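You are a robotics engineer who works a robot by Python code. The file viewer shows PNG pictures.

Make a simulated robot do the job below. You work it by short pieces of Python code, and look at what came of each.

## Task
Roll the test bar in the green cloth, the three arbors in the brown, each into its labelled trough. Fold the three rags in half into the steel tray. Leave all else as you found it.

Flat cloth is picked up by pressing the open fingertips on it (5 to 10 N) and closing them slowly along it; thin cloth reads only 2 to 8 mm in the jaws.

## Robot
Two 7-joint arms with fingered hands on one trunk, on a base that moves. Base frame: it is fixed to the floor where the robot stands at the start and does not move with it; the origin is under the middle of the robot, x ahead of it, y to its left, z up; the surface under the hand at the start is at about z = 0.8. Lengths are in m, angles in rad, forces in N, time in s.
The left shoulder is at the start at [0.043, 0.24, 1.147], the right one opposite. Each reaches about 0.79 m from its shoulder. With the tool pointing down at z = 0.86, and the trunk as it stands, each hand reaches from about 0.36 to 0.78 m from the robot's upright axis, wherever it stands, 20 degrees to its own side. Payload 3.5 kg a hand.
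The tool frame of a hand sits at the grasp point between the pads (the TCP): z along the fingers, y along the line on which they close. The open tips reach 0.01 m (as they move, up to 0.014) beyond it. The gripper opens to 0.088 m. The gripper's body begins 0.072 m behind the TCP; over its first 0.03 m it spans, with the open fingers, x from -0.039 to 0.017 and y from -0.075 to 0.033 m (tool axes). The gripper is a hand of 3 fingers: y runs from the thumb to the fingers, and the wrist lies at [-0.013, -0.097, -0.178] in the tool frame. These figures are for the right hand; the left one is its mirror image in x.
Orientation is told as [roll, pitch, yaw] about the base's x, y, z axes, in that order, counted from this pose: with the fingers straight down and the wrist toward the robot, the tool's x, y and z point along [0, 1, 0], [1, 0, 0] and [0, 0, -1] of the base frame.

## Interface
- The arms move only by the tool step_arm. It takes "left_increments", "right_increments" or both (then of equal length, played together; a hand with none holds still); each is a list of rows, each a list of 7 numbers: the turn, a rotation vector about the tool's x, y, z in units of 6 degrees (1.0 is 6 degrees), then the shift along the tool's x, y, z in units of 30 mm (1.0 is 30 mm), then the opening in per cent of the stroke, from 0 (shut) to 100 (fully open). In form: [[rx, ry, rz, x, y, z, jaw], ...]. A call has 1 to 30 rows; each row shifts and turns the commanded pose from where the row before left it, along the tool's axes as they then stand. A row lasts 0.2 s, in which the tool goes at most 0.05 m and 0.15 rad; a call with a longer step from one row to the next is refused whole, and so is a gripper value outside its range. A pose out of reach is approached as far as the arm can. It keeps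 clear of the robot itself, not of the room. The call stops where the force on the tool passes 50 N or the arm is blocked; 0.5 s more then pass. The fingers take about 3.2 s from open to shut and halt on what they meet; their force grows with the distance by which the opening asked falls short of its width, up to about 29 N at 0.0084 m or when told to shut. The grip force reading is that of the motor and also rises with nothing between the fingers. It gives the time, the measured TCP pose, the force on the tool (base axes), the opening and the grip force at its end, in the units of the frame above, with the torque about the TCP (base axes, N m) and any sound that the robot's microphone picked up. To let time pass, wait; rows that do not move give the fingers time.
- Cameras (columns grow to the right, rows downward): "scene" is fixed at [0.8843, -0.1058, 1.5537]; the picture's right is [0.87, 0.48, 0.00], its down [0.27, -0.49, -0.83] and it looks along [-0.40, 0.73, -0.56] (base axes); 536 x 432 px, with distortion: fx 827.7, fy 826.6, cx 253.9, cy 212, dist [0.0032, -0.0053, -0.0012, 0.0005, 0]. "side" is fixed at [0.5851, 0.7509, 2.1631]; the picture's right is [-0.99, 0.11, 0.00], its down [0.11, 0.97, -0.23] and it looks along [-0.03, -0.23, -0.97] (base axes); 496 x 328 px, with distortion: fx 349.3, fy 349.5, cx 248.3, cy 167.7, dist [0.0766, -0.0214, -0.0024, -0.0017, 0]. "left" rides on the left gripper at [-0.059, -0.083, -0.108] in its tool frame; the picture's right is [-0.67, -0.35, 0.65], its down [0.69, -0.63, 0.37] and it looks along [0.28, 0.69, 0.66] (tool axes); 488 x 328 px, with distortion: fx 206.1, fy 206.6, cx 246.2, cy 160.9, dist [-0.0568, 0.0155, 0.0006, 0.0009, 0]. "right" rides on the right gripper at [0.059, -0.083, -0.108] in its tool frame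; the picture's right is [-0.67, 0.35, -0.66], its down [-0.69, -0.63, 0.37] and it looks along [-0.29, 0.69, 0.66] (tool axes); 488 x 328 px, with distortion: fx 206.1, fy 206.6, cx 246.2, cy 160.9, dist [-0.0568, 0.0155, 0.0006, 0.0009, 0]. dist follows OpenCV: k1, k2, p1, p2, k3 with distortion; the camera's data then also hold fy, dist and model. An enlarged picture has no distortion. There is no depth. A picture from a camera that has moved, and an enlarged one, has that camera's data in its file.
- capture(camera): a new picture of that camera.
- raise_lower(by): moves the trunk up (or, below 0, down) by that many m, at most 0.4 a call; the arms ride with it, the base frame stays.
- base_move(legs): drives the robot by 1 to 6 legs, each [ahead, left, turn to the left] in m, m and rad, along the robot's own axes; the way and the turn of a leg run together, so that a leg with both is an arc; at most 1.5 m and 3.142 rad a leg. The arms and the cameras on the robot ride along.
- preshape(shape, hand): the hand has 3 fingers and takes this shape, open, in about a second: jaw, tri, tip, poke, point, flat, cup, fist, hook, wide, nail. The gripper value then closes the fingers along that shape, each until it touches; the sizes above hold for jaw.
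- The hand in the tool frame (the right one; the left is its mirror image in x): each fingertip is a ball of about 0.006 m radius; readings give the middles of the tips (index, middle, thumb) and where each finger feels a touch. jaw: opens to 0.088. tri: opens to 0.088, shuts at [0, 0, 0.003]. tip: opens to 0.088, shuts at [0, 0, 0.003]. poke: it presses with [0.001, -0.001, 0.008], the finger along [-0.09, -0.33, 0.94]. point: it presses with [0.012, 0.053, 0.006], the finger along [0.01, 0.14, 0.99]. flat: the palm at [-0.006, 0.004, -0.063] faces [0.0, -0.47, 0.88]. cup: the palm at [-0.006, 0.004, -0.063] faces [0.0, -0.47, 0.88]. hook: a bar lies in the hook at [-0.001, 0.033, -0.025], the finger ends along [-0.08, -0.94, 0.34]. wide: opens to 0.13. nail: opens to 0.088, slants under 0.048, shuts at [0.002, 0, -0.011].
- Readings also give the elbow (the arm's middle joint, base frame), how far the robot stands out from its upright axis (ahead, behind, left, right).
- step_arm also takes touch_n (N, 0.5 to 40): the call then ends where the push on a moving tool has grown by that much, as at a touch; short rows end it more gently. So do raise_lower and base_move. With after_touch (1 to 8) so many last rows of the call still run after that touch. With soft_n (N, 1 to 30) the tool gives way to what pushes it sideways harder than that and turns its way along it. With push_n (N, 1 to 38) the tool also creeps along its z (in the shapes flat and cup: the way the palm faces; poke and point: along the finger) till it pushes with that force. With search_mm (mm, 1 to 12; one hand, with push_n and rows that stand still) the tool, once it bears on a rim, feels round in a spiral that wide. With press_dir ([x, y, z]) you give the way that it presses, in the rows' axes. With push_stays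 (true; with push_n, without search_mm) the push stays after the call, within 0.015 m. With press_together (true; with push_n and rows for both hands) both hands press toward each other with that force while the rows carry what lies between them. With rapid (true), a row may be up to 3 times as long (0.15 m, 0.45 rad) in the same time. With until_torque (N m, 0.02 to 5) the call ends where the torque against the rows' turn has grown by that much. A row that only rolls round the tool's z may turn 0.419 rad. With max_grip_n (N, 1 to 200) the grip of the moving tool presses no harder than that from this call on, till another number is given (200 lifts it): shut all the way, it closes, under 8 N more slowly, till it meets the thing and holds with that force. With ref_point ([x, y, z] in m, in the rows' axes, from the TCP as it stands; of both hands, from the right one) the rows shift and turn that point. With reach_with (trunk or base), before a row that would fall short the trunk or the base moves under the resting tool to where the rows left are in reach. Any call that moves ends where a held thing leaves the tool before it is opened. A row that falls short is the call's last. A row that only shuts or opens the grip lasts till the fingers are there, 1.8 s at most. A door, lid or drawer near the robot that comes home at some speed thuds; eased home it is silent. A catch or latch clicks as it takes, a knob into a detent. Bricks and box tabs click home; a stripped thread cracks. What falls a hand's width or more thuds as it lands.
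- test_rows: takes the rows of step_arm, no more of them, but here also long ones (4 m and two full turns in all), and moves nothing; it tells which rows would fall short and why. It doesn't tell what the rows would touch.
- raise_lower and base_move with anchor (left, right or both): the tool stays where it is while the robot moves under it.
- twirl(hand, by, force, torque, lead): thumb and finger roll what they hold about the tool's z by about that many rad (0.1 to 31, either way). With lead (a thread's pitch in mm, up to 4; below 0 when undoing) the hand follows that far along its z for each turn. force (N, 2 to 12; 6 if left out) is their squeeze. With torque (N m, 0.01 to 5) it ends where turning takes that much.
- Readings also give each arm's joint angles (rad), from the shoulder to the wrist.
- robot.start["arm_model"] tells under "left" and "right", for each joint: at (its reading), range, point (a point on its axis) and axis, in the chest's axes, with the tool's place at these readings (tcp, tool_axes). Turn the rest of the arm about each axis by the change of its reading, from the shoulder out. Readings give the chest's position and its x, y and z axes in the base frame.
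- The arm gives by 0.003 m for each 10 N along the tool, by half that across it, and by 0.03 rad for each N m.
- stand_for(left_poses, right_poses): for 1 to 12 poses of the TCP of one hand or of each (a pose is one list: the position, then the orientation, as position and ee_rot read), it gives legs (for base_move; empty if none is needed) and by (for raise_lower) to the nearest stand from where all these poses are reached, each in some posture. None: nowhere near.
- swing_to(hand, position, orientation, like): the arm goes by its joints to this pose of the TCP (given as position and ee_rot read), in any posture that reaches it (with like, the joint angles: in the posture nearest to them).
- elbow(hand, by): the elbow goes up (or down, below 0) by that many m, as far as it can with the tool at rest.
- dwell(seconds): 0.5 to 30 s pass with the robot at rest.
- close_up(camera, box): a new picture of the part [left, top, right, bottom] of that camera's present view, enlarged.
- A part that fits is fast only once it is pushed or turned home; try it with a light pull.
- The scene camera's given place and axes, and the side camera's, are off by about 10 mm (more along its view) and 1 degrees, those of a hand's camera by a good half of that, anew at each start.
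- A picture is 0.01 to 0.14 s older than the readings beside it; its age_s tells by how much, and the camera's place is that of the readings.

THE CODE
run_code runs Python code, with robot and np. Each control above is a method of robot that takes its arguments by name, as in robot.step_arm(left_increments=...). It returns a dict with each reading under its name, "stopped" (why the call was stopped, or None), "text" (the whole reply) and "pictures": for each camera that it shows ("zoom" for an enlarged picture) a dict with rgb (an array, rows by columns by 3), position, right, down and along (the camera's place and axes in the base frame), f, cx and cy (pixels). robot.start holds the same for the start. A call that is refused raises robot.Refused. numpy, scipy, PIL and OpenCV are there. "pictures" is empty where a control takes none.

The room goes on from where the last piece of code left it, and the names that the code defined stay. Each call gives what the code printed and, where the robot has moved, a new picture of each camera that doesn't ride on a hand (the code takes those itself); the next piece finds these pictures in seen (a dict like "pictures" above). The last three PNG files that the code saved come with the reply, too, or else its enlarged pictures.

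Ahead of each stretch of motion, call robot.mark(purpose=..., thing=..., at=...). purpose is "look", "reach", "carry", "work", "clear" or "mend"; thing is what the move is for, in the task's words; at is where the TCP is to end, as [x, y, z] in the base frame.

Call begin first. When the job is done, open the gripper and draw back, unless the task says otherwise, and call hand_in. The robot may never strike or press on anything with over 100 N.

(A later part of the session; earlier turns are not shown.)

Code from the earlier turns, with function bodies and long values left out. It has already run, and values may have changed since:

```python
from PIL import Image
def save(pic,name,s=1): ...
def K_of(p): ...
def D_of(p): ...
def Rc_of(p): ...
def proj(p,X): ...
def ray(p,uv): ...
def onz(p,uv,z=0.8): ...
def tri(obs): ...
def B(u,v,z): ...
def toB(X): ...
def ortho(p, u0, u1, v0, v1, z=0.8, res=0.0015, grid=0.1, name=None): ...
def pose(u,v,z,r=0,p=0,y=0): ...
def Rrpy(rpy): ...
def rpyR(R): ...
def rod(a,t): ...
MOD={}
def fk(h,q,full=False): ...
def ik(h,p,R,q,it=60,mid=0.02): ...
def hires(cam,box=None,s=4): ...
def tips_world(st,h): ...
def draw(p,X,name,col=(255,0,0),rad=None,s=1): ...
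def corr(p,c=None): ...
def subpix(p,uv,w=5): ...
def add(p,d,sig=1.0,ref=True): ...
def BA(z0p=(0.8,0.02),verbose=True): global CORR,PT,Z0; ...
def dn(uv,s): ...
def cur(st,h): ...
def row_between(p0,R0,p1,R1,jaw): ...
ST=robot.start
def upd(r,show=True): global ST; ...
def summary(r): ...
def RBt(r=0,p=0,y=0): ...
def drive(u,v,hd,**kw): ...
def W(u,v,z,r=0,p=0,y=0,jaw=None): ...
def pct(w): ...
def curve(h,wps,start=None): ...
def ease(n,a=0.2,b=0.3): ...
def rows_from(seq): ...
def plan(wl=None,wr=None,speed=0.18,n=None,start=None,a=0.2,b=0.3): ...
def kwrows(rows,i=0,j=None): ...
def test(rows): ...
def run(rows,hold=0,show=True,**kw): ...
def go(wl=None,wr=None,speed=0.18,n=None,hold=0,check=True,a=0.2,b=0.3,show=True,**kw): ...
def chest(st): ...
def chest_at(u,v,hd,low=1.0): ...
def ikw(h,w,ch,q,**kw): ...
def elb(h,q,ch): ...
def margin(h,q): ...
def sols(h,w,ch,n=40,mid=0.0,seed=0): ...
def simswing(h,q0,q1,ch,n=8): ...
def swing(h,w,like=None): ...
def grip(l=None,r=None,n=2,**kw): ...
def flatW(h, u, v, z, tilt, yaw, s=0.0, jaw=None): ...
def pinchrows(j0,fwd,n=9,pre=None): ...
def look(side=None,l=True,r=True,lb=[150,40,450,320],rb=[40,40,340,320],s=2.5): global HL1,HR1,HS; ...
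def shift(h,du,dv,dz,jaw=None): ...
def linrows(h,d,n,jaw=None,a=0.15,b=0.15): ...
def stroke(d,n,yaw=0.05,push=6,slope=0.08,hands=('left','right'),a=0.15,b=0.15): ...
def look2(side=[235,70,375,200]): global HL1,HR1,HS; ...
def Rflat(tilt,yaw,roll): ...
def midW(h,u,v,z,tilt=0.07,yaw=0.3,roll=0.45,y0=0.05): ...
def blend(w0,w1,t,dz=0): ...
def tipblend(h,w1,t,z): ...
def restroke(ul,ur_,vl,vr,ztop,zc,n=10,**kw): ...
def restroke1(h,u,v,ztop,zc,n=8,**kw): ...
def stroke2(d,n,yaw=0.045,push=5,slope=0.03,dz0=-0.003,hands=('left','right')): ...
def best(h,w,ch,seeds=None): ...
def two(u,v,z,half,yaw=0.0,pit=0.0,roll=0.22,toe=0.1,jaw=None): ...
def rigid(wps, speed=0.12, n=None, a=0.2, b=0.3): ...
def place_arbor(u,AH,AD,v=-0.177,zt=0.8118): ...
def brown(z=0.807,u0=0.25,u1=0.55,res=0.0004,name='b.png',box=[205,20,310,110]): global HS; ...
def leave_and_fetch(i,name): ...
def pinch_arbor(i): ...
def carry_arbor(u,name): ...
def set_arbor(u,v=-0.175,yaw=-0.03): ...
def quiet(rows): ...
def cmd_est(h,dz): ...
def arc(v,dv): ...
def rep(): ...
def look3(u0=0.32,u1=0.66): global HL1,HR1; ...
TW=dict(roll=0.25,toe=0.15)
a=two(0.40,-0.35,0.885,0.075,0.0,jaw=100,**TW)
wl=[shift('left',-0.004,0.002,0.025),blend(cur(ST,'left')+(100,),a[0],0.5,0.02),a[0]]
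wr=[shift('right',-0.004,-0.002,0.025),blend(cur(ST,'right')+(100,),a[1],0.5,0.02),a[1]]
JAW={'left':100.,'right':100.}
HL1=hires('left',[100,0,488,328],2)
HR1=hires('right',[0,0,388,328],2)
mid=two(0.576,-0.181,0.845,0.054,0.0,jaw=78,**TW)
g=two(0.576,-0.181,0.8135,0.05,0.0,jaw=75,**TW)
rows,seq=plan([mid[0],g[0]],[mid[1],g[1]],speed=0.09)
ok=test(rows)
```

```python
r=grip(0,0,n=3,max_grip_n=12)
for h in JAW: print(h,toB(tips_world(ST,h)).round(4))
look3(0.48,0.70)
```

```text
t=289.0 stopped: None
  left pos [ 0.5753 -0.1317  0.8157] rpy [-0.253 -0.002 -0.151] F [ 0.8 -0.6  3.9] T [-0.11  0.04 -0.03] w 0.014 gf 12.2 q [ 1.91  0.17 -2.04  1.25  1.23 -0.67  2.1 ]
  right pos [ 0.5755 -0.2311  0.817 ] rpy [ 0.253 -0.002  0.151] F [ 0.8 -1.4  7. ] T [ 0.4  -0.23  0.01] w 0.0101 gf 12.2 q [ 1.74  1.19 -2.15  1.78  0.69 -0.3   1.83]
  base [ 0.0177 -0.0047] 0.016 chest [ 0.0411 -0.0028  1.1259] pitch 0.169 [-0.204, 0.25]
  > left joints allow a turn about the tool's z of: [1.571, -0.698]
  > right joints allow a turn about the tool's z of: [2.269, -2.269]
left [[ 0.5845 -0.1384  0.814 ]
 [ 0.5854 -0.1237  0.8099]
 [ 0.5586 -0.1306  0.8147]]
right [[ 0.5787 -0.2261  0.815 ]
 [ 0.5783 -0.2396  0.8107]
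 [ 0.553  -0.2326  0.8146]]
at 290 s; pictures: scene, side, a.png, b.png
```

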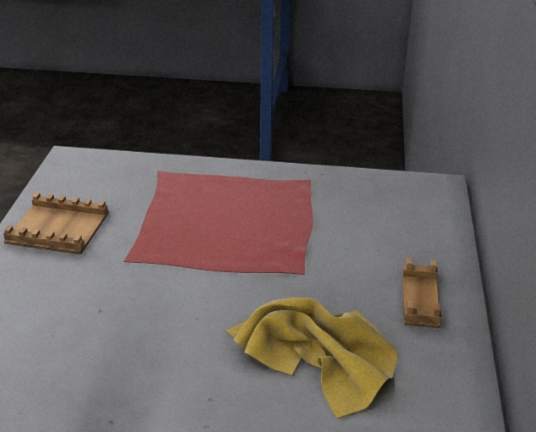

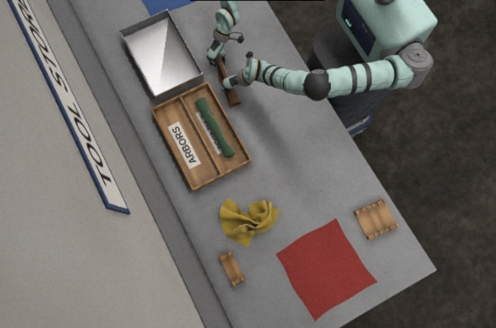

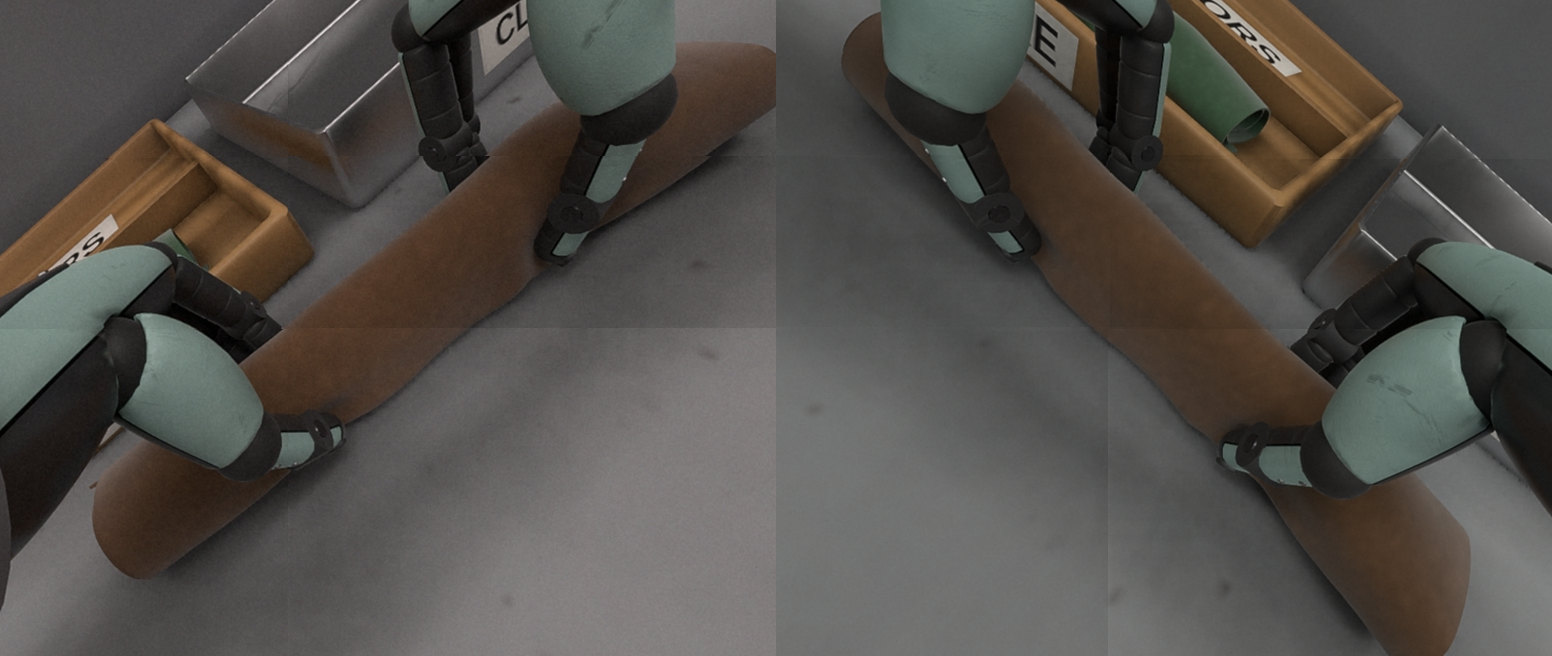

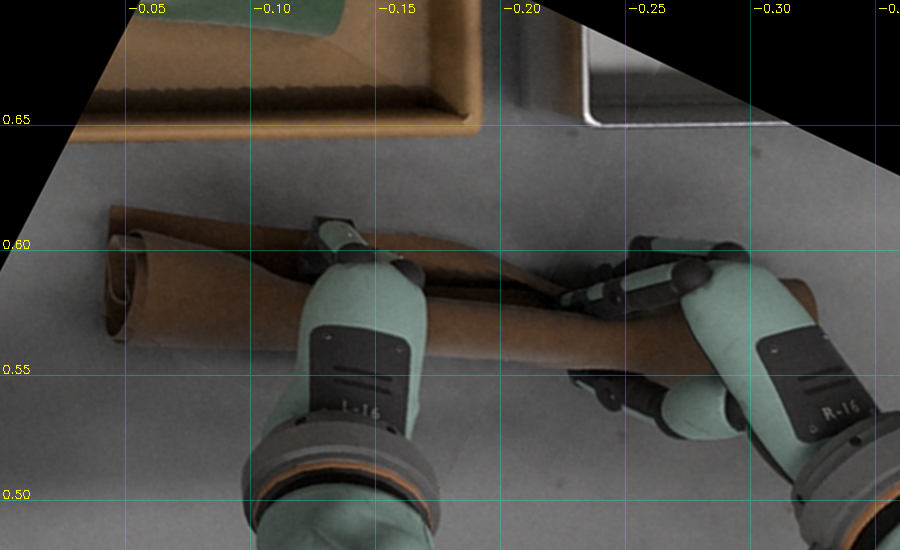

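```python
HL=hires('left',[110,120,300,328],4); HR=hires('right',[190,120,400,328],4)
save({'rgb':np.concatenate([HL['rgb'],HR['rgb']],1)},'a.png')
z=hires('side',[195,35,265,115],6); save(z,'b.png',2)
ql=np.array(ST['left_joint angles']); qr=np.array(ST['right_joint angles'])
for low in (1.0,1.3,1.6,1.8):
    for pit in (0.1,0.0,-0.1):
        out=[]
        for u in (0.80,0.82,0.84,0.86):
            w=two(u,0.012,0.822,0.05,0.0,pit=pit,**TW); ch=chest_at(0.0177,-0.0047,0.016,low)
            a,e=ikw('left',w[0],ch,ql,it=60); b,e2=ikw('right',w[1],ch,qr,it=60)
            out.append('%.2f:%s(%.2f,el %.2f)'%(u,'ok' if max(e,e2)<1.5e-3 else '%.3f'%max(e,e2),a[3],elb('left',a,ch)[2]))
        print(low,pit,out)
```

```text
1.0 0.1 ['0.80:0.010(0.34,el 1.00)', '0.82:0.047(0.37,el 1.00)', '0.84:0.061(0.37,el 1.00)', '0.86:0.086(0.37,el 0.99)']
1.0 0.0 ['0.80:0.038(0.58,el 1.02)', '0.82:0.050(0.37,el 1.00)', '0.84:0.050(0.37,el 1.00)', '0.86:0.069(0.37,el 0.99)']
1.0 -0.1 ['0.80:ok(0.80,el 1.04)', '0.82:0.034(0.51,el 1.02)', '0.84:0.022(0.37,el 0.99)', '0.86:0.052(0.37,el 0.99)']
1.3 0.1 ['0.80:0.040(0.57,el 1.01)', '0.82:0.046(0.42,el 0.98)', '0.84:0.046(0.38,el 0.98)', '0.86:0.063(0.37,el 0.98)']
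1.3 0.0 ['0.80:ok(0.81,el 1.02)', '0.82:0.039(0.52,el 1.00)', '0.84:0.054(0.40,el 0.98)', '0.86:0.048(0.37,el 0.98)']
1.3 -0.1 ['0.80:ok(0.97,el 1.04)', '0.82:ok(0.77,el 1.02)', '0.84:0.039(0.44,el 0.99)', '0.86:0.025(0.40,el 0.97)']
1.6 0.1 ['0.80:ok(0.76,el 1.00)', '0.82:0.043(0.41,el 0.98)', '0.84:0.021(0.37,el 0.96)', '0.86:0.055(0.42,el 0.96)']
1.6 0.0 ['0.80:ok(0.94,el 1.01)', '0.82:ok(0.73,el 0.99)', '0.84:0.042(0.34,el 0.97)', '0.86:0.053(0.37,el 0.96)']
1.6 -0.1 ['0.80:ok(1.09,el 1.02)', '0.82:ok(0.92,el 1.01)', '0.84:ok(0.70,el 0.99)', '0.86:ok(0.23,el 0.96)']
1.8 0.1 ['0.80:ok(0.83,el 0.99)', '0.82:ok(0.56,el 0.97)', '0.84:0.040(0.07,el 0.96)', '0.86:0.035(0.07,el 0.95)']
1.8 0.0 ['0.80:ok(1.00,el 1.00)', '0.82:ok(0.81,el 0.99)', '0.84:ok(0.54,el 0.97)', '0.86:0.015(0.07,el 0.95)']
1.8 -0.1 ['0.80:ok(1.14,el 1.01)', '0.82:ok(0.98,el 1.00)', '0.84:ok(0.79,el 0.98)', '0.86:ok(0.49,el 0.96)']
at 290 s; pictures: a.png, b.png
```

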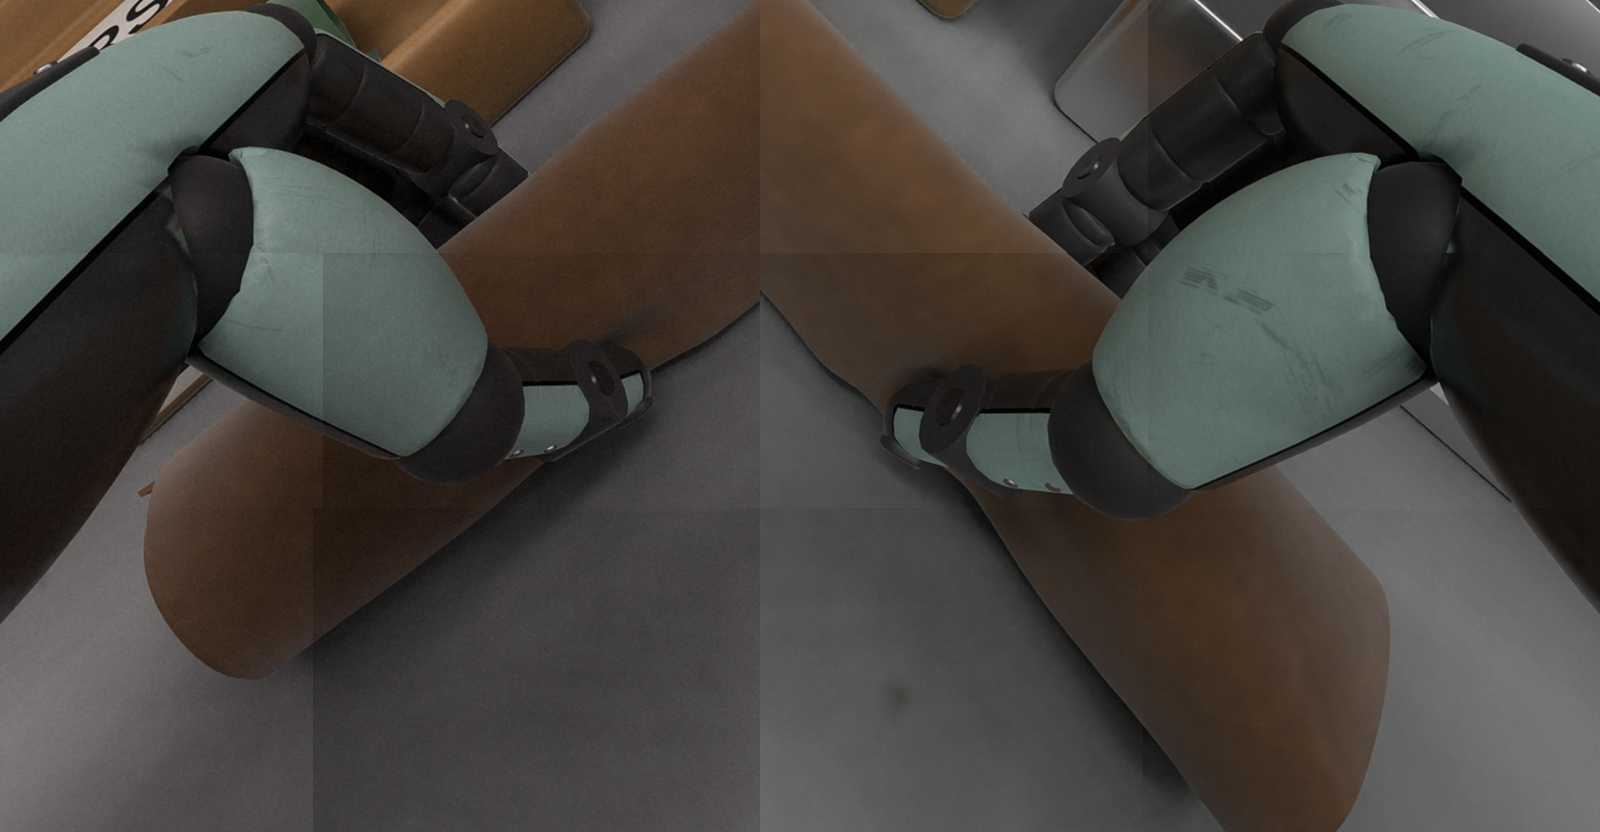

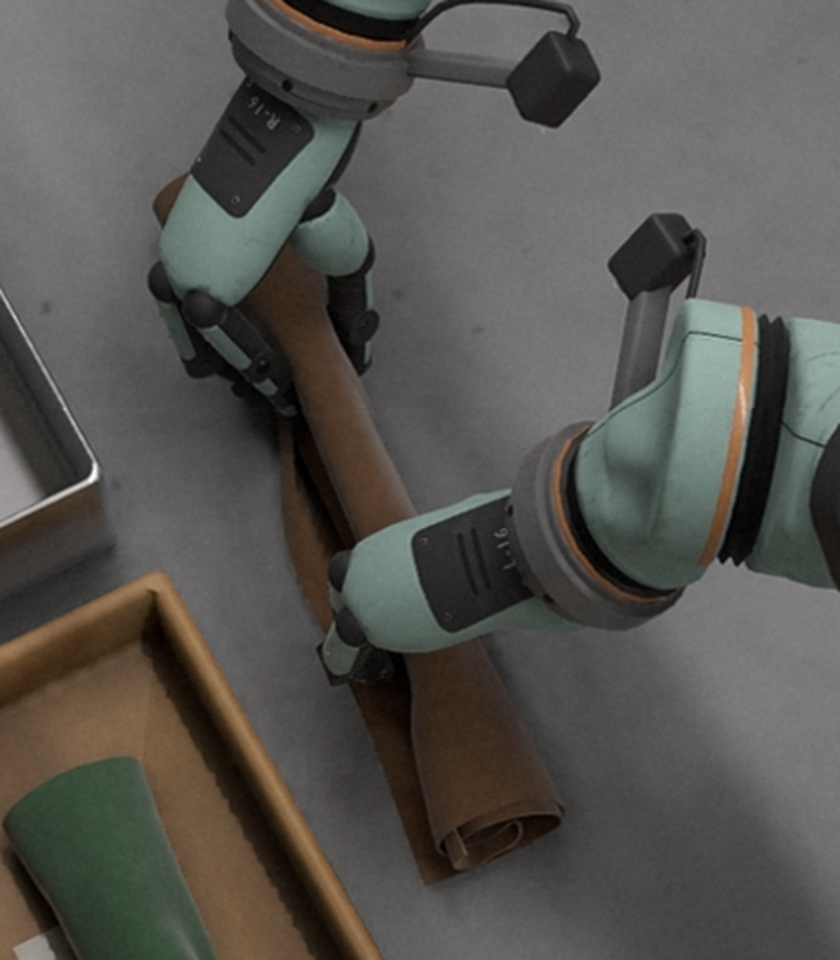

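```python
robot.mark(purpose='carry',thing='three arbors in the brown cloth',at=B(0.83,0.062,0.822).tolist())
rows,seq=rigid([(0.576,-0.181,0.85,0,0),(0.585,-0.165,0.895,0,0)],speed=0.07,a=0.35,b=0.3)
if test(rows):
    r=run(rows,hold=3)
    HL=hires('left',[100,0,488,328],2); HR=hires('right',[0,0,388,328],2)
    save({'rgb':np.concatenate([HL['rgb'],HR['rgb']],1)},'a.png')
    z=hires('side',[185,25,275,125],6); save(z,'b.png',1.6)
```

```text
8 rows: ['every row is in reach']
t=292.4 stopped: None
  left pos [ 0.5852 -0.1157  0.8927] rpy [-0.251  0.    -0.151] F [-0.5  1.6 -6.5] T [-0.38 -0.04 -0.3 ] w 0.0079 gf 12.0 q [ 2.06  0.31 -2.    1.38  1.41 -0.7   1.97]
  right pos [ 0.5854 -0.2158  0.8931] rpy [ 0.253 -0.002  0.147] F [ 0.2 -1.8 -4.8] T [ 0.27 -0.41 -0.32] w 0.0009 gf 12.0 q [ 2.11  1.15 -2.4   1.84  0.96 -0.24  1.72]
  base [ 0.0176 -0.0047] 0.016 chest [ 0.0431 -0.0035  1.1265] pitch 0.171 [-0.204, 0.25]
  > left joints allow a turn about the tool's z of: [0.524, -0.698]
  > right joints allow a turn about the tool's z of: [2.094, -6.283]
at 292 s; pictures: scene, side, a.png, b.png
```

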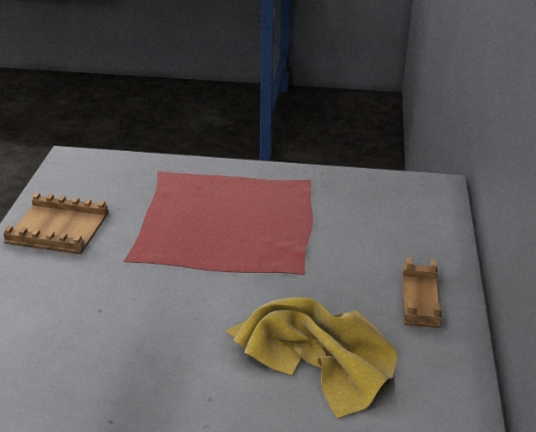

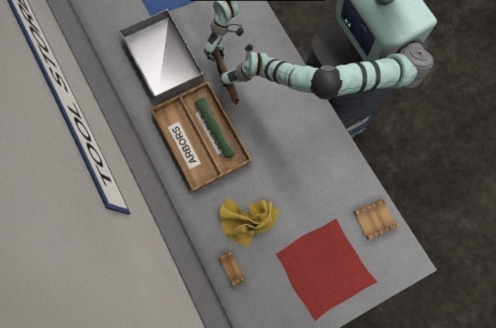

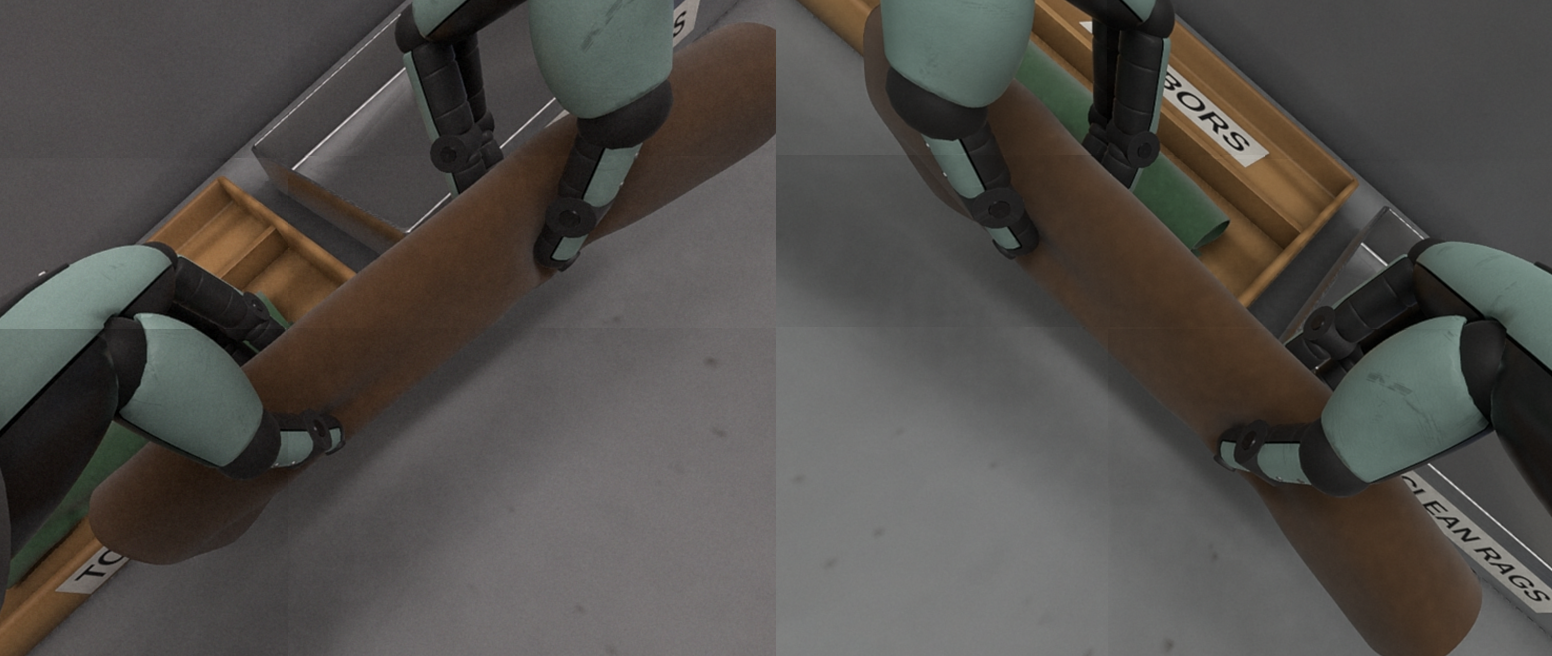

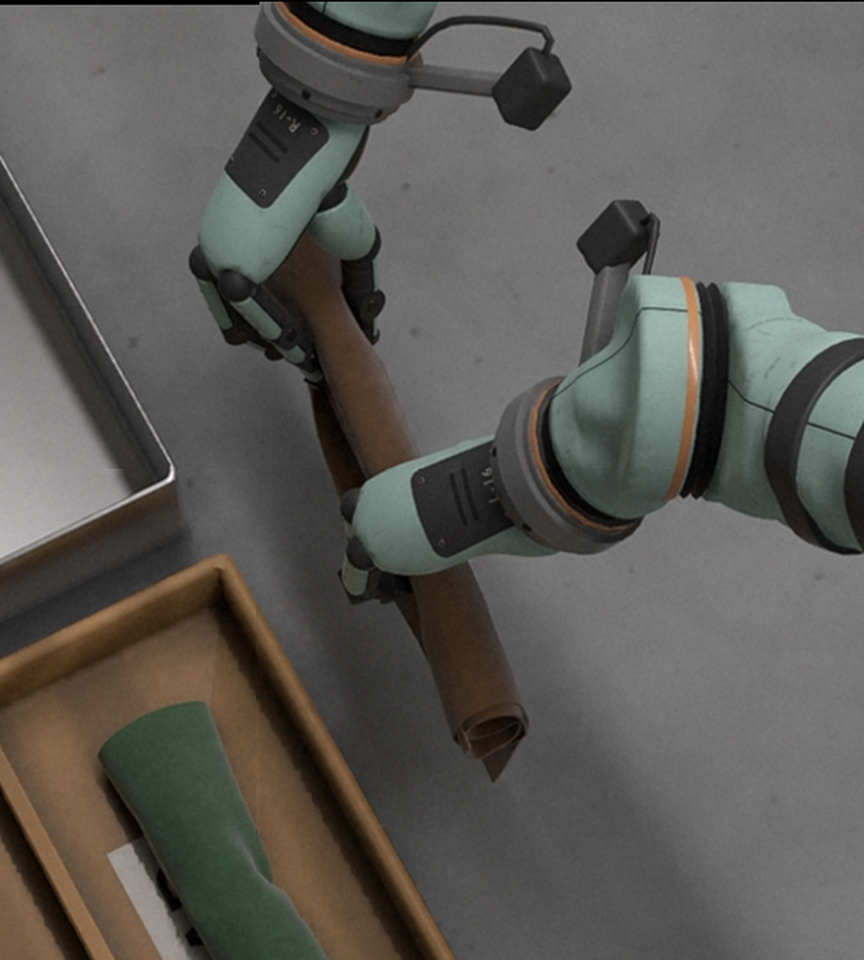

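```python
HS=hires('side',[140,20,275,200],5)
a=ortho(corr(HS),0.5,0.68,-0.36,0.22,z=0.905,res=0.0006,grid=0.05)
b=ortho(corr(HS),0.62,0.94,-0.36,0.22,z=0.838,res=0.0006,grid=0.05)
Image.fromarray(np.concatenate([b,a],0)).save('b.png')
for h in JAW: print(h,toB(tips_world(ST,h)).round(4))
```

```text
left [[ 0.591  -0.1227  0.891 ]
 [ 0.5916 -0.1073  0.887 ]
 [ 0.5687 -0.1133  0.8895]]
right [[ 0.5863 -0.2084  0.8927]
 [ 0.5848 -0.2244  0.8873]
 [ 0.5619 -0.2162  0.8907]]
at 292 s; pictures: b.png
```

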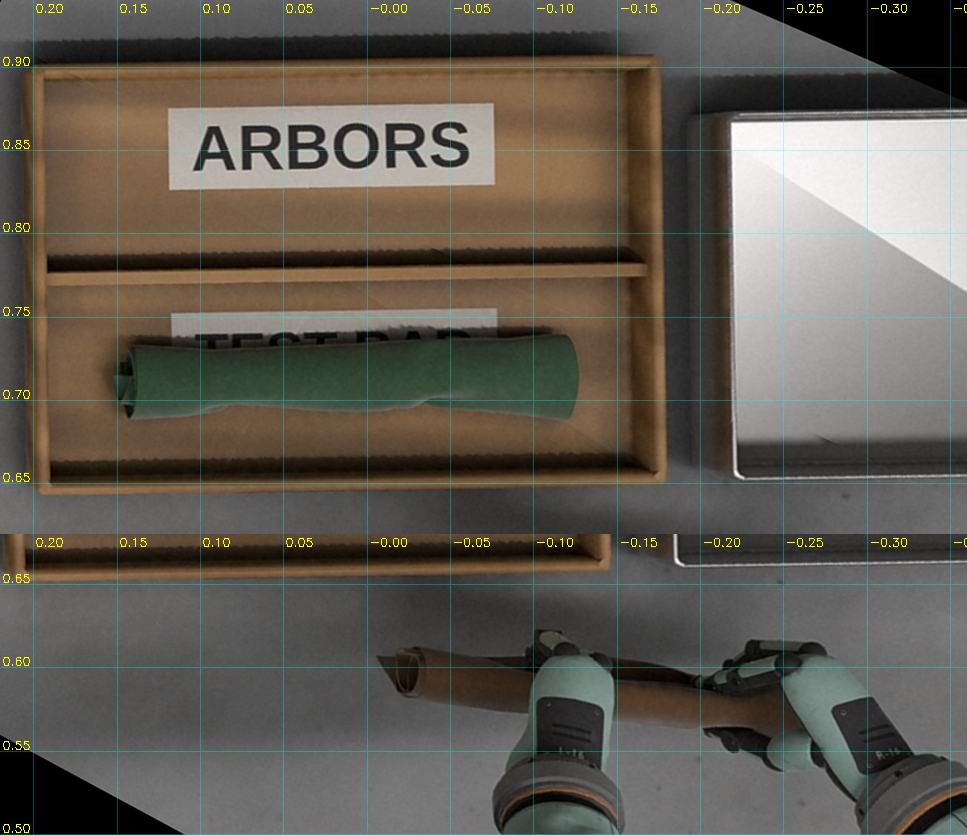

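```python
print(ST['stands out'], robot.start['stands out'] if 'stands out' in robot.start else None)
print([l for l in ST['text'].split('\n') if l.startswith('stands')])
ql=np.array(ST['left_joint angles']); qr=np.array(ST['right_joint angles'])
for low in (1.2,1.4,1.6):
    for pit in (-0.15,-0.2,-0.25):
        out=[]
        for u,z in ((0.845,0.82),(0.858,0.85),(0.85,0.89)):
            w=two(u,0.012,z,0.05,0.075,pit=pit,**TW); ch=chest_at(0.0177,-0.0047,0.016,low)
            a,e=ikw('left',w[0],ch,ql,it=60); b,e2=ikw('right',w[1],ch,qr,it=60)
            out.append('%.3f:%s(%.2f %.2f,el %.2f)'%(u,'ok' if max(e,e2)<1.5e-3 else '%.3f'%max(e,e2),a[3],b[3],elb('left',a,ch)[2]))
        print(low,pit,out)
z=hires('side',[280,0,460,170],4); save(z,'b.png',1.5)
```

```text
[0.61, 0.26, 0.3, 0.49] [0.58, 0.23, 0.6, 0.32]
['stands out: [0.61, 0.26, 0.3, 0.49]']
1.2 -0.15 ['0.845:0.004(0.54 0.13,el 1.00)', '0.858:0.019(0.28 0.07,el 1.00)', '0.850:0.031(0.37 0.41,el 1.03)']
1.2 -0.2 ['0.845:ok(0.66 0.41,el 1.01)', '0.858:0.011(0.42 0.07,el 1.01)', '0.850:0.002(0.56 0.19,el 1.04)']
1.2 -0.25 ['0.845:ok(0.75 0.56,el 1.02)', '0.858:ok(0.57 0.19,el 1.01)', '0.850:ok(0.68 0.45,el 1.04)']
1.4 -0.15 ['0.845:ok(0.71 0.49,el 1.00)', '0.858:0.021(0.47 0.34,el 1.00)', '0.850:0.003(0.55 0.22,el 1.02)']
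1.4 -0.2 ['0.845:ok(0.80 0.63,el 1.01)', '0.858:ok(0.62 0.30,el 1.01)', '0.850:ok(0.68 0.45,el 1.03)']
1.4 -0.25 ['0.845:0.010(0.87 0.73,el 1.01)', '0.858:ok(0.72 0.52,el 1.01)', '0.850:0.013(0.78 0.61,el 1.04)']
1.6 -0.15 ['0.845:0.014(0.82 0.65,el 1.00)', '0.858:ok(0.62 0.30,el 0.99)', '0.850:ok(0.65 0.38,el 1.02)']
1.6 -0.2 ['0.845:0.016(0.90 0.76,el 1.00)', '0.858:ok(0.73 0.53,el 1.00)', '0.850:0.022(0.76 0.57,el 1.02)']
1.6 -0.25 ['0.845:0.032(0.97 0.84,el 1.01)', '0.858:0.009(0.82 0.66,el 1.01)', '0.850:0.014(0.85 0.70,el 1.03)']
at 292 s; pictures: b.png
```

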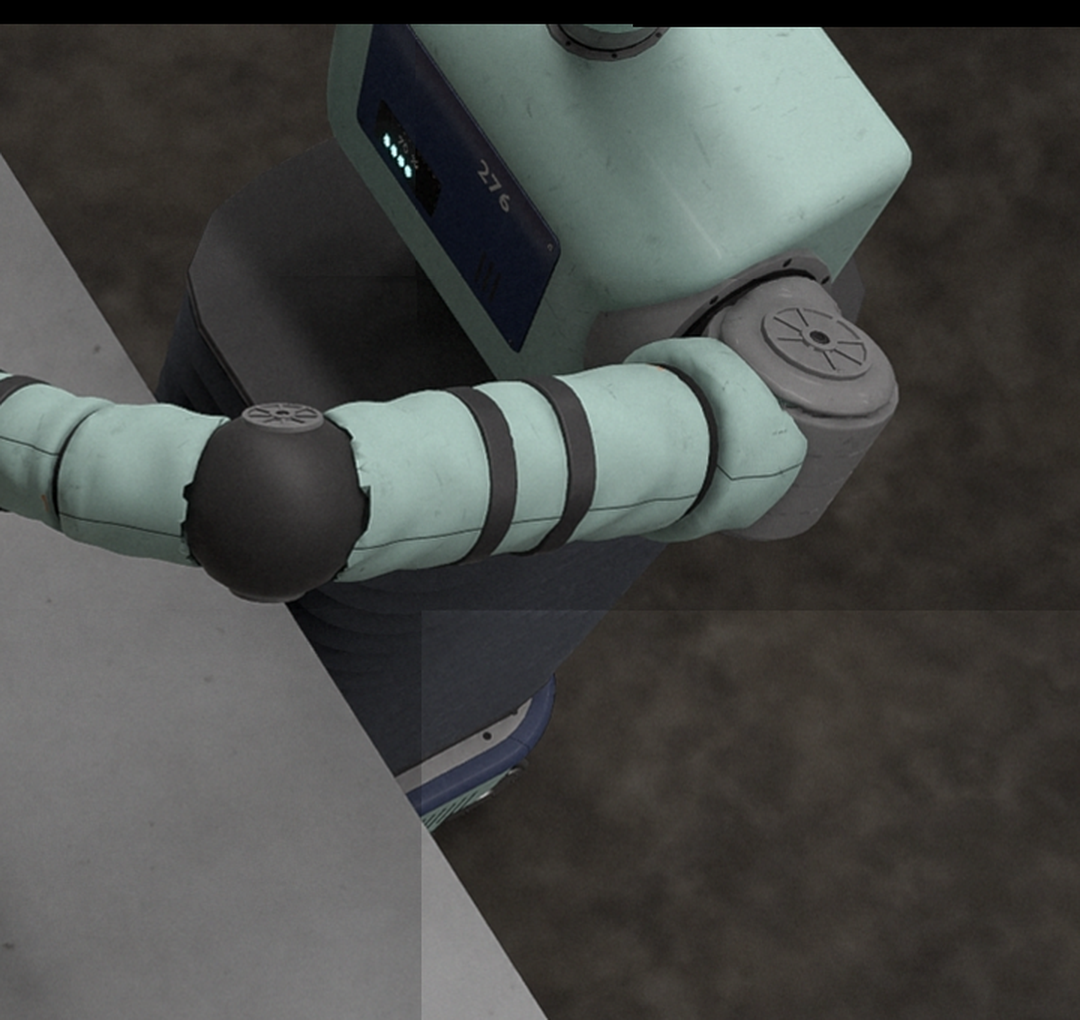

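```python
print(MOD['left']['rng'].T.round(2)); print(MOD['right']['rng'].T.round(2))
def simpath(steps):
    q={'left':np.array(ST['left_joint angles']),'right':np.array(ST['right_joint angles'])}
    for (u,v,z,yaw,pit,low) in steps:
        w=two(u,v,z,0.05,yaw,pit=pit,**TW); ch=chest_at(0.0177,-0.0047,0.016,low); s=''
        for h,ww in zip(('left','right'),w):
            q[h],e=ikw(h,ww,ch,q[h],it=60); s+=' %s e%.3f el%.2f'%(q[h].round(2),e,elb(h,q[h],ch)[2])
        print((u,v,z,pit,low),s)
simpath([(0.6,-0.12,0.9,0.02,0,0.17),(0.65,-0.04,0.905,0.05,-0.03,0.17),(0.69,0.012,0.905,0.075,-0.05,0.17),(0.69,0.012,0.905,0.075,-0.05,0.6),(0.69,0.012,0.905,0.075,-0.05,1.0),(0.69,0.012,0.905,0.075,-0.05,1.5),(0.75,0.012,0.905,0.075,-0.1,1.5),(0.8,0.012,0.9,0.075,-0.15,1.5),(0.85,0.012,0.88,0.075,-0.18,1.5),(0.858,0.012,0.85,0.075,-0.18,1.5),(0.845,0.012,0.82,0.075,-0.15,1.5)])
```

```text
[[-1.15 -0.4  -2.57  0.03 -2.86 -2.86 -3.  ]
 [ 2.97  2.57  2.57  2.51  2.86  2.86  3.  ]]
[[-1.15 -0.4  -2.57  0.03 -2.86 -2.86 -3.  ]
 [ 2.97  2.57  2.57  2.51  2.86  2.86  3.  ]]
(0.6, -0.12, 0.9, 0, 0.17)  [ 1.99  0.46 -1.93  1.44  1.37 -0.74  1.9 ] e0.000 el1.21 [ 2.09  1.04 -2.32  1.77  1.16 -0.29  1.62] e0.000 el1.26
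(0.65, -0.04, 0.905, -0.03, 0.17)  [ 1.9   0.63 -1.88  1.41  1.37 -0.69  1.68] e0.000 el1.20 [ 2.04  0.78 -2.21  1.5   1.48 -0.32  1.4 ] e0.000 el1.24
(0.69, 0.012, 0.905, -0.05, 0.17)  [ 1.81  0.7  -1.81  1.29  1.45 -0.66  1.44] e0.000 el1.18 [ 1.91  0.63 -2.02  1.2   1.77 -0.44  1.08] e0.000 el1.20
(0.69, 0.012, 0.905, -0.05, 0.6)  [ 1.96  0.84 -1.73  1.46  1.51 -0.82  1.49] e0.000 el1.15 [ 2.08  0.78 -1.94  1.38  1.73 -0.59  1.2 ] e0.000 el1.17
(0.69, 0.012, 0.905, -0.05, 1.0)  [ 2.09  0.94 -1.64  1.56  1.6  -0.98  1.51] e0.000 el1.11 [ 2.2   0.9  -1.83  1.49  1.76 -0.77  1.25] e0.000 el1.14
(0.69, 0.012, 0.905, -0.05, 1.5)  [ 2.25  1.03 -1.53  1.63  1.74 -1.18  1.53] e0.000 el1.07 [ 2.35  1.   -1.69  1.56  1.86 -1.    1.29] e0.000 el1.08
(0.75, 0.012, 0.905, -0.1, 1.5)  [ 2.17  0.91 -1.45  1.36  1.71 -1.15  1.35] e0.000 el1.04 [ 2.24  0.89 -1.57  1.28  1.86 -1.01  1.1 ] e0.000 el1.05
(0.8, 0.012, 0.9, -0.15, 1.5)  [ 2.11  0.78 -1.38  1.1   1.67 -1.09  1.16] e0.000 el1.02 [ 2.15  0.76 -1.46  1.    1.85 -1.    0.91] e0.000 el1.03
(0.85, 0.012, 0.88, -0.18, 1.5)  [ 2.06  0.59 -1.29  0.7   1.67 -1.02  0.88] e0.000 el0.99 [ 2.08  0.51 -1.3   0.49  1.89 -0.99  0.55] e0.000 el0.99
(0.858, 0.012, 0.85, -0.18, 1.5)  [ 2.01  0.54 -1.26  0.63  1.63 -0.97  0.82] e0.000 el0.98 [ 2.04  0.43 -1.23  0.36  1.86 -0.95  0.44] e0.000 el0.98
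(0.845, 0.012, 0.82, -0.15, 1.5)  [ 1.95  0.59 -1.27  0.77  1.57 -0.96  0.92] e0.000 el0.96 [ 1.97  0.52 -1.25  0.59  1.76 -0.93  0.6 ] e0.000 el0.96
at 292 s; pictures: none, as the robot has not moved
```

```python
simpath([(0.585,-0.166,0.893,0,0,0.17),(0.585,-0.166,0.893,0,0,0.6),(0.585,-0.166,0.893,0,0,1.1),(0.585,-0.166,0.893,0,0,1.6),(0.64,-0.09,0.905,0.03,-0.05,1.6),(0.72,-0.02,0.91,0.06,-0.1,1.6),(0.8,0.012,0.905,0.075,-0.15,1.6),(0.85,0.012,0.88,0.075,-0.18,1.6),(0.858,0.012,0.85,0.075,-0.18,1.6),(0.845,0.012,0.82,0.075,-0.15,1.6)])
```

```text
(0.585, -0.166, 0.893, 0, 0.17)  [ 1.99  0.33 -1.91  1.36  1.4  -0.77  1.93] e0.000 el1.20 [ 2.07  1.17 -2.35  1.83  1.08 -0.27  1.59] e0.000 el1.25
(0.585, -0.166, 0.893, 0, 0.6)  [ 2.13  0.45 -1.79  1.51  1.48 -0.94  1.95] e0.000 el1.17 [ 2.24  1.37 -2.24  1.96  1.45 -0.48  1.29] e0.000 el1.21
(0.585, -0.166, 0.893, 0, 1.1)  [ 2.3   0.56 -1.67  1.61  1.63 -1.12  1.95] e0.000 el1.13 [ 2.39  1.56 -2.04  2.06  1.72 -0.79  1.2 ] e0.000 el1.13
(0.585, -0.166, 0.893, 0, 1.6)  [ 2.45  0.64 -1.53  1.65  1.79 -1.32  1.95] e0.000 el1.08 [ 2.49  1.69 -1.79  2.1   1.95 -1.1   1.21] e0.000 el1.05
(0.64, -0.09, 0.905, -0.05, 1.6)  [ 2.34  0.83 -1.47  1.67  1.74 -1.33  1.79] e0.000 el1.06 [ 2.39  1.39 -1.66  1.9   1.87 -1.08  1.31] e0.000 el1.07
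(0.72, -0.02, 0.91, -0.1, 1.6)  [ 2.21  0.9  -1.39  1.48  1.7  -1.27  1.5 ] e0.000 el1.04 [ 2.29  1.06 -1.56  1.5   1.84 -1.06  1.21] e0.000 el1.05
(0.8, 0.012, 0.905, -0.15, 1.6)  [ 2.13  0.79 -1.3   1.11  1.67 -1.18  1.18] e0.000 el1.01 [ 2.19  0.77 -1.44  1.01  1.86 -1.05  0.92] e0.000 el1.02
(0.85, 0.012, 0.88, -0.18, 1.6)  [ 2.08  0.61 -1.23  0.74  1.64 -1.08  0.91] e0.000 el0.98 [ 2.12  0.55 -1.3   0.55  1.88 -1.02  0.6 ] e0.000 el0.99
(0.858, 0.012, 0.85, -0.18, 1.6)  [ 2.03  0.57 -1.21  0.69  1.59 -1.02  0.87] e0.000 el0.97 [ 2.06  0.49 -1.24  0.47  1.83 -0.98  0.53] e0.000 el0.97
(0.845, 0.012, 0.82, -0.15, 1.6)  [ 1.97  0.62 -1.22  0.82  1.54 -1.02  0.96] e0.000 el0.95 [ 2.    0.57 -1.26  0.66  1.75 -0.96  0.66] e0.000 el0.95
at 292 s; pictures: none, as the robot has not moved
```

```python
r=upd(robot.raise_lower(by=-0.165,anchor='both'))
print(ST['stands out'])
if not r['stopped']:
    rows,seq=rigid([(0.64,-0.09,0.908,0.03,-0.05),(0.73,-0.015,0.912,0.06,-0.11),(0.81,0.010,0.905,0.075,-0.16),(0.852,0.012,0.878,0.075,-0.18)],speed=0.15)
    if test(rows):
        r=run(rows,hold=1)
    HL=hires('left',[100,0,488,328],2); HR=hires('right',[0,0,388,328],2)
    save({'rgb':np.concatenate([HL['rgb'],HR['rgb']],1)},'a.png')
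    HS=hires('side',[140,70,260,200],6); ortho(corr(HS),0.72,0.94,-0.2,0.22,z=0.885,res=0.0004,grid=0.05,name='b.png')
    for h in JAW: print(h,toB(tips_world(ST,h)).round(4))
```

```text
t=295.5 stopped: None
  left pos [ 0.5841 -0.1154  0.8941] rpy [-0.251 -0.002 -0.151] F [-0.7  1.  -5.1] T [-0.18  0.05 -0.09] w 0.0079 gf 12.2 q [ 2.71  0.63 -1.81  1.68  1.88 -1.05  1.91]
  right pos [ 0.5846 -0.2154  0.8937] rpy [ 0.253 -0.003  0.146] F [ 1.  -3.1 -4.6] T [ 0.42 -0.13 -0.08] w 0.0009 gf 11.4 q [ 2.98  1.66 -2.31  2.12  1.96 -0.98  1.18]
  base [ 0.0176 -0.0047] 0.016 chest [ 0.1241 -0.0018  0.9343] pitch 0.454 [-0.039, 0.415]
[0.61, 0.26, 0.29, 0.56]
17 rows: ['every row is in reach']
t=299.9 stopped: None
  left pos [0.8506 0.0629 0.8763] rpy [-0.216 -0.18  -0.081] F [-0.8  3.5 -3.7] T [-0.28  0.1  -0.22] w 0.0077 gf 11.7 q [ 2.28  0.67 -1.69  0.83  1.92 -0.88  0.92]
  right pos [ 0.8579 -0.0362  0.8748] rpy [ 0.227 -0.176  0.226] F [-1.5 -2.4 -2.1] T [ 0.33 -0.36 -0.23] w 0.0009 gf 11.4 q [ 2.24  0.63 -1.65  0.69  2.1  -0.88  0.63]
  base [ 0.0176 -0.0047] 0.016 chest [ 0.1274 -0.0003  0.9321] pitch 0.461 [-0.039, 0.415]
  > left joints allow a turn about the tool's z of: [0.524, -0.698]
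  > right joints allow a turn about the tool's z of: [0.524, -0.349]
left [[0.856  0.0557 0.8758]
 [0.8573 0.0719 0.8719]
 [0.8349 0.0642 0.8702]]
right [[ 0.8583 -0.0287  0.8746]
 [ 0.8591 -0.0447  0.869 ]
 [ 0.8353 -0.0383  0.8683]]
at 300 s; pictures: scene, side, a.png, b.png
```

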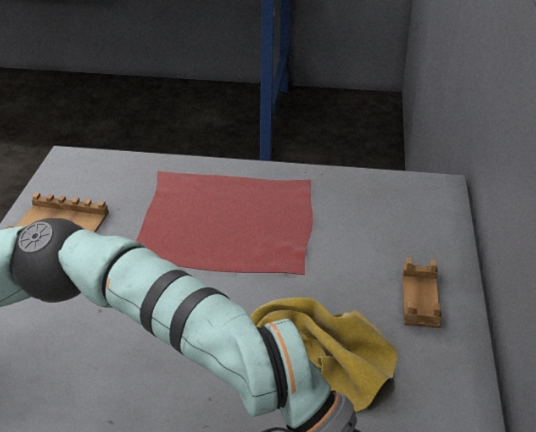

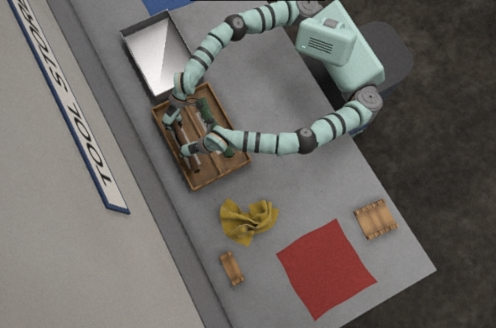

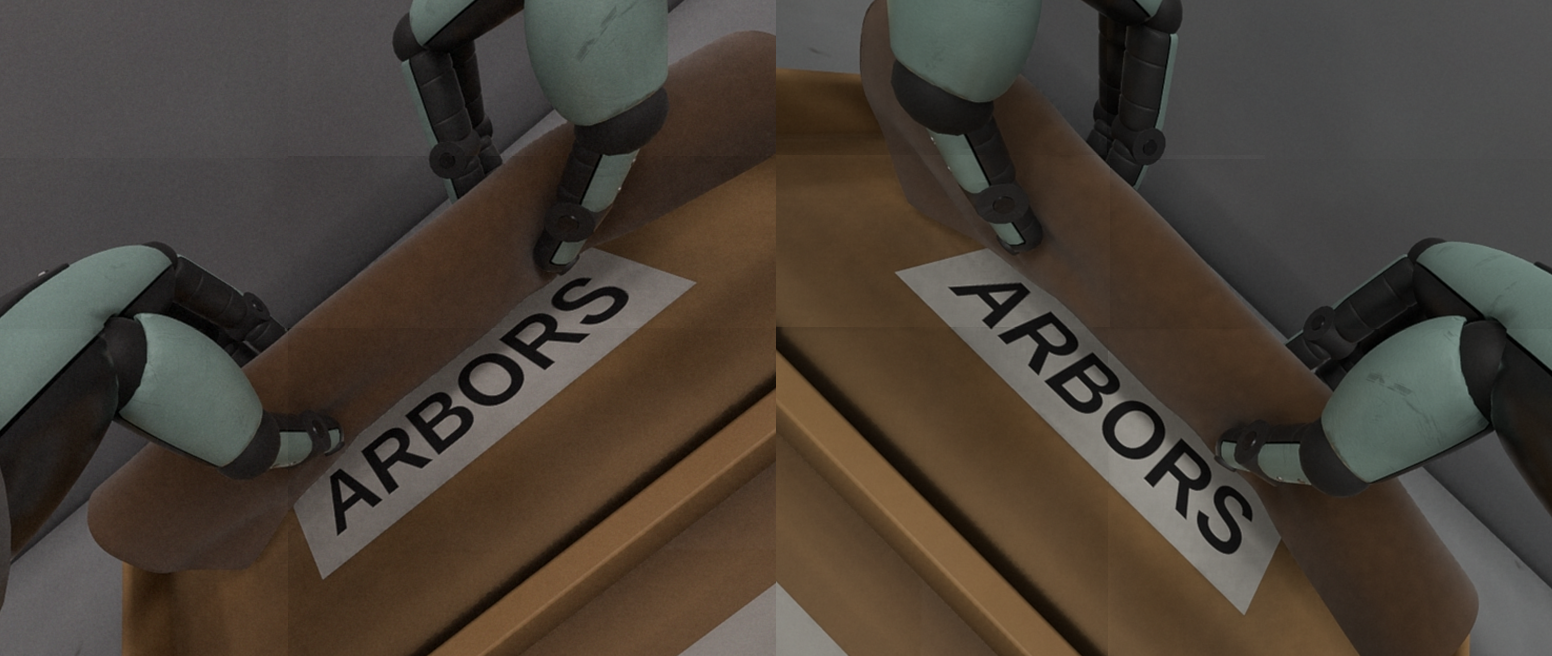

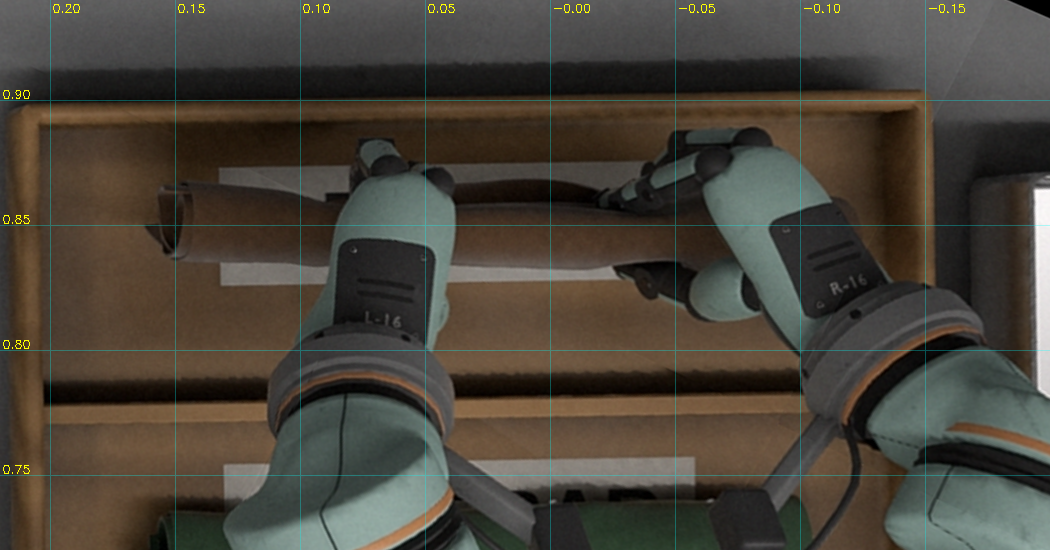

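```python
rows,seq=rigid([(0.855,0.012,0.85,0,0.0),(0.848,0.012,0.832,0,0.04),(0.843,0.012,0.8225,0,0.07)],speed=0.06)
if test(rows):
    r=run(rows,hold=1)
    for h in JAW: print(h,toB(tips_world(ST,h)).round(4))
    HL=hires('left',[100,0,488,328],2); HR=hires('right',[0,0,388,328],2)
    save({'rgb':np.concatenate([HL['rgb'],HR['rgb']],1)},'a.png')
    HS=hires('side',[140,70,260,200],6); ortho(corr(HS),0.72,0.94,-0.2,0.22,z=0.83,res=0.0004,grid=0.05,name='b.png')
```

```text
7 rows: ['every row is in reach']
t=301.8 stopped: None
  left pos [0.8377 0.0613 0.8264] rpy [-0.234 -0.112 -0.078] F [0.8 2.8 0.3] T [-0.17 -0.06 -0.21] w 0.0077 gf 11.5 q [ 2.2   0.67 -1.7   0.88  1.9  -0.86  0.97]
  right pos [ 0.8459 -0.0379  0.8268] rpy [ 0.237 -0.115  0.222] F [ 1.4 -2.   4.6] T [ 0.31 -0.27 -0.04] w 0.0011 gf 11.4 q [ 2.19  0.64 -1.7   0.76  2.1  -0.83  0.66]
  base [ 0.0177 -0.0047] 0.016 chest [ 0.1247 -0.0002  0.9341] pitch 0.455 [-0.039, 0.415]
  > left joints allow a turn about the tool's z of: [0.698, -0.698]
  > right joints allow a turn about the tool's z of: [0.698, -0.349]
left [[0.8431 0.0541 0.8256]
 [0.8441 0.0702 0.8215]
 [0.8216 0.0625 0.8214]]
right [[ 0.8463 -0.0304  0.8265]
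 [ 0.8487 -0.0479  0.8213]
 [ 0.8229 -0.0399  0.8217]]
at 303 s; pictures: scene, side, a.png, b.png
```

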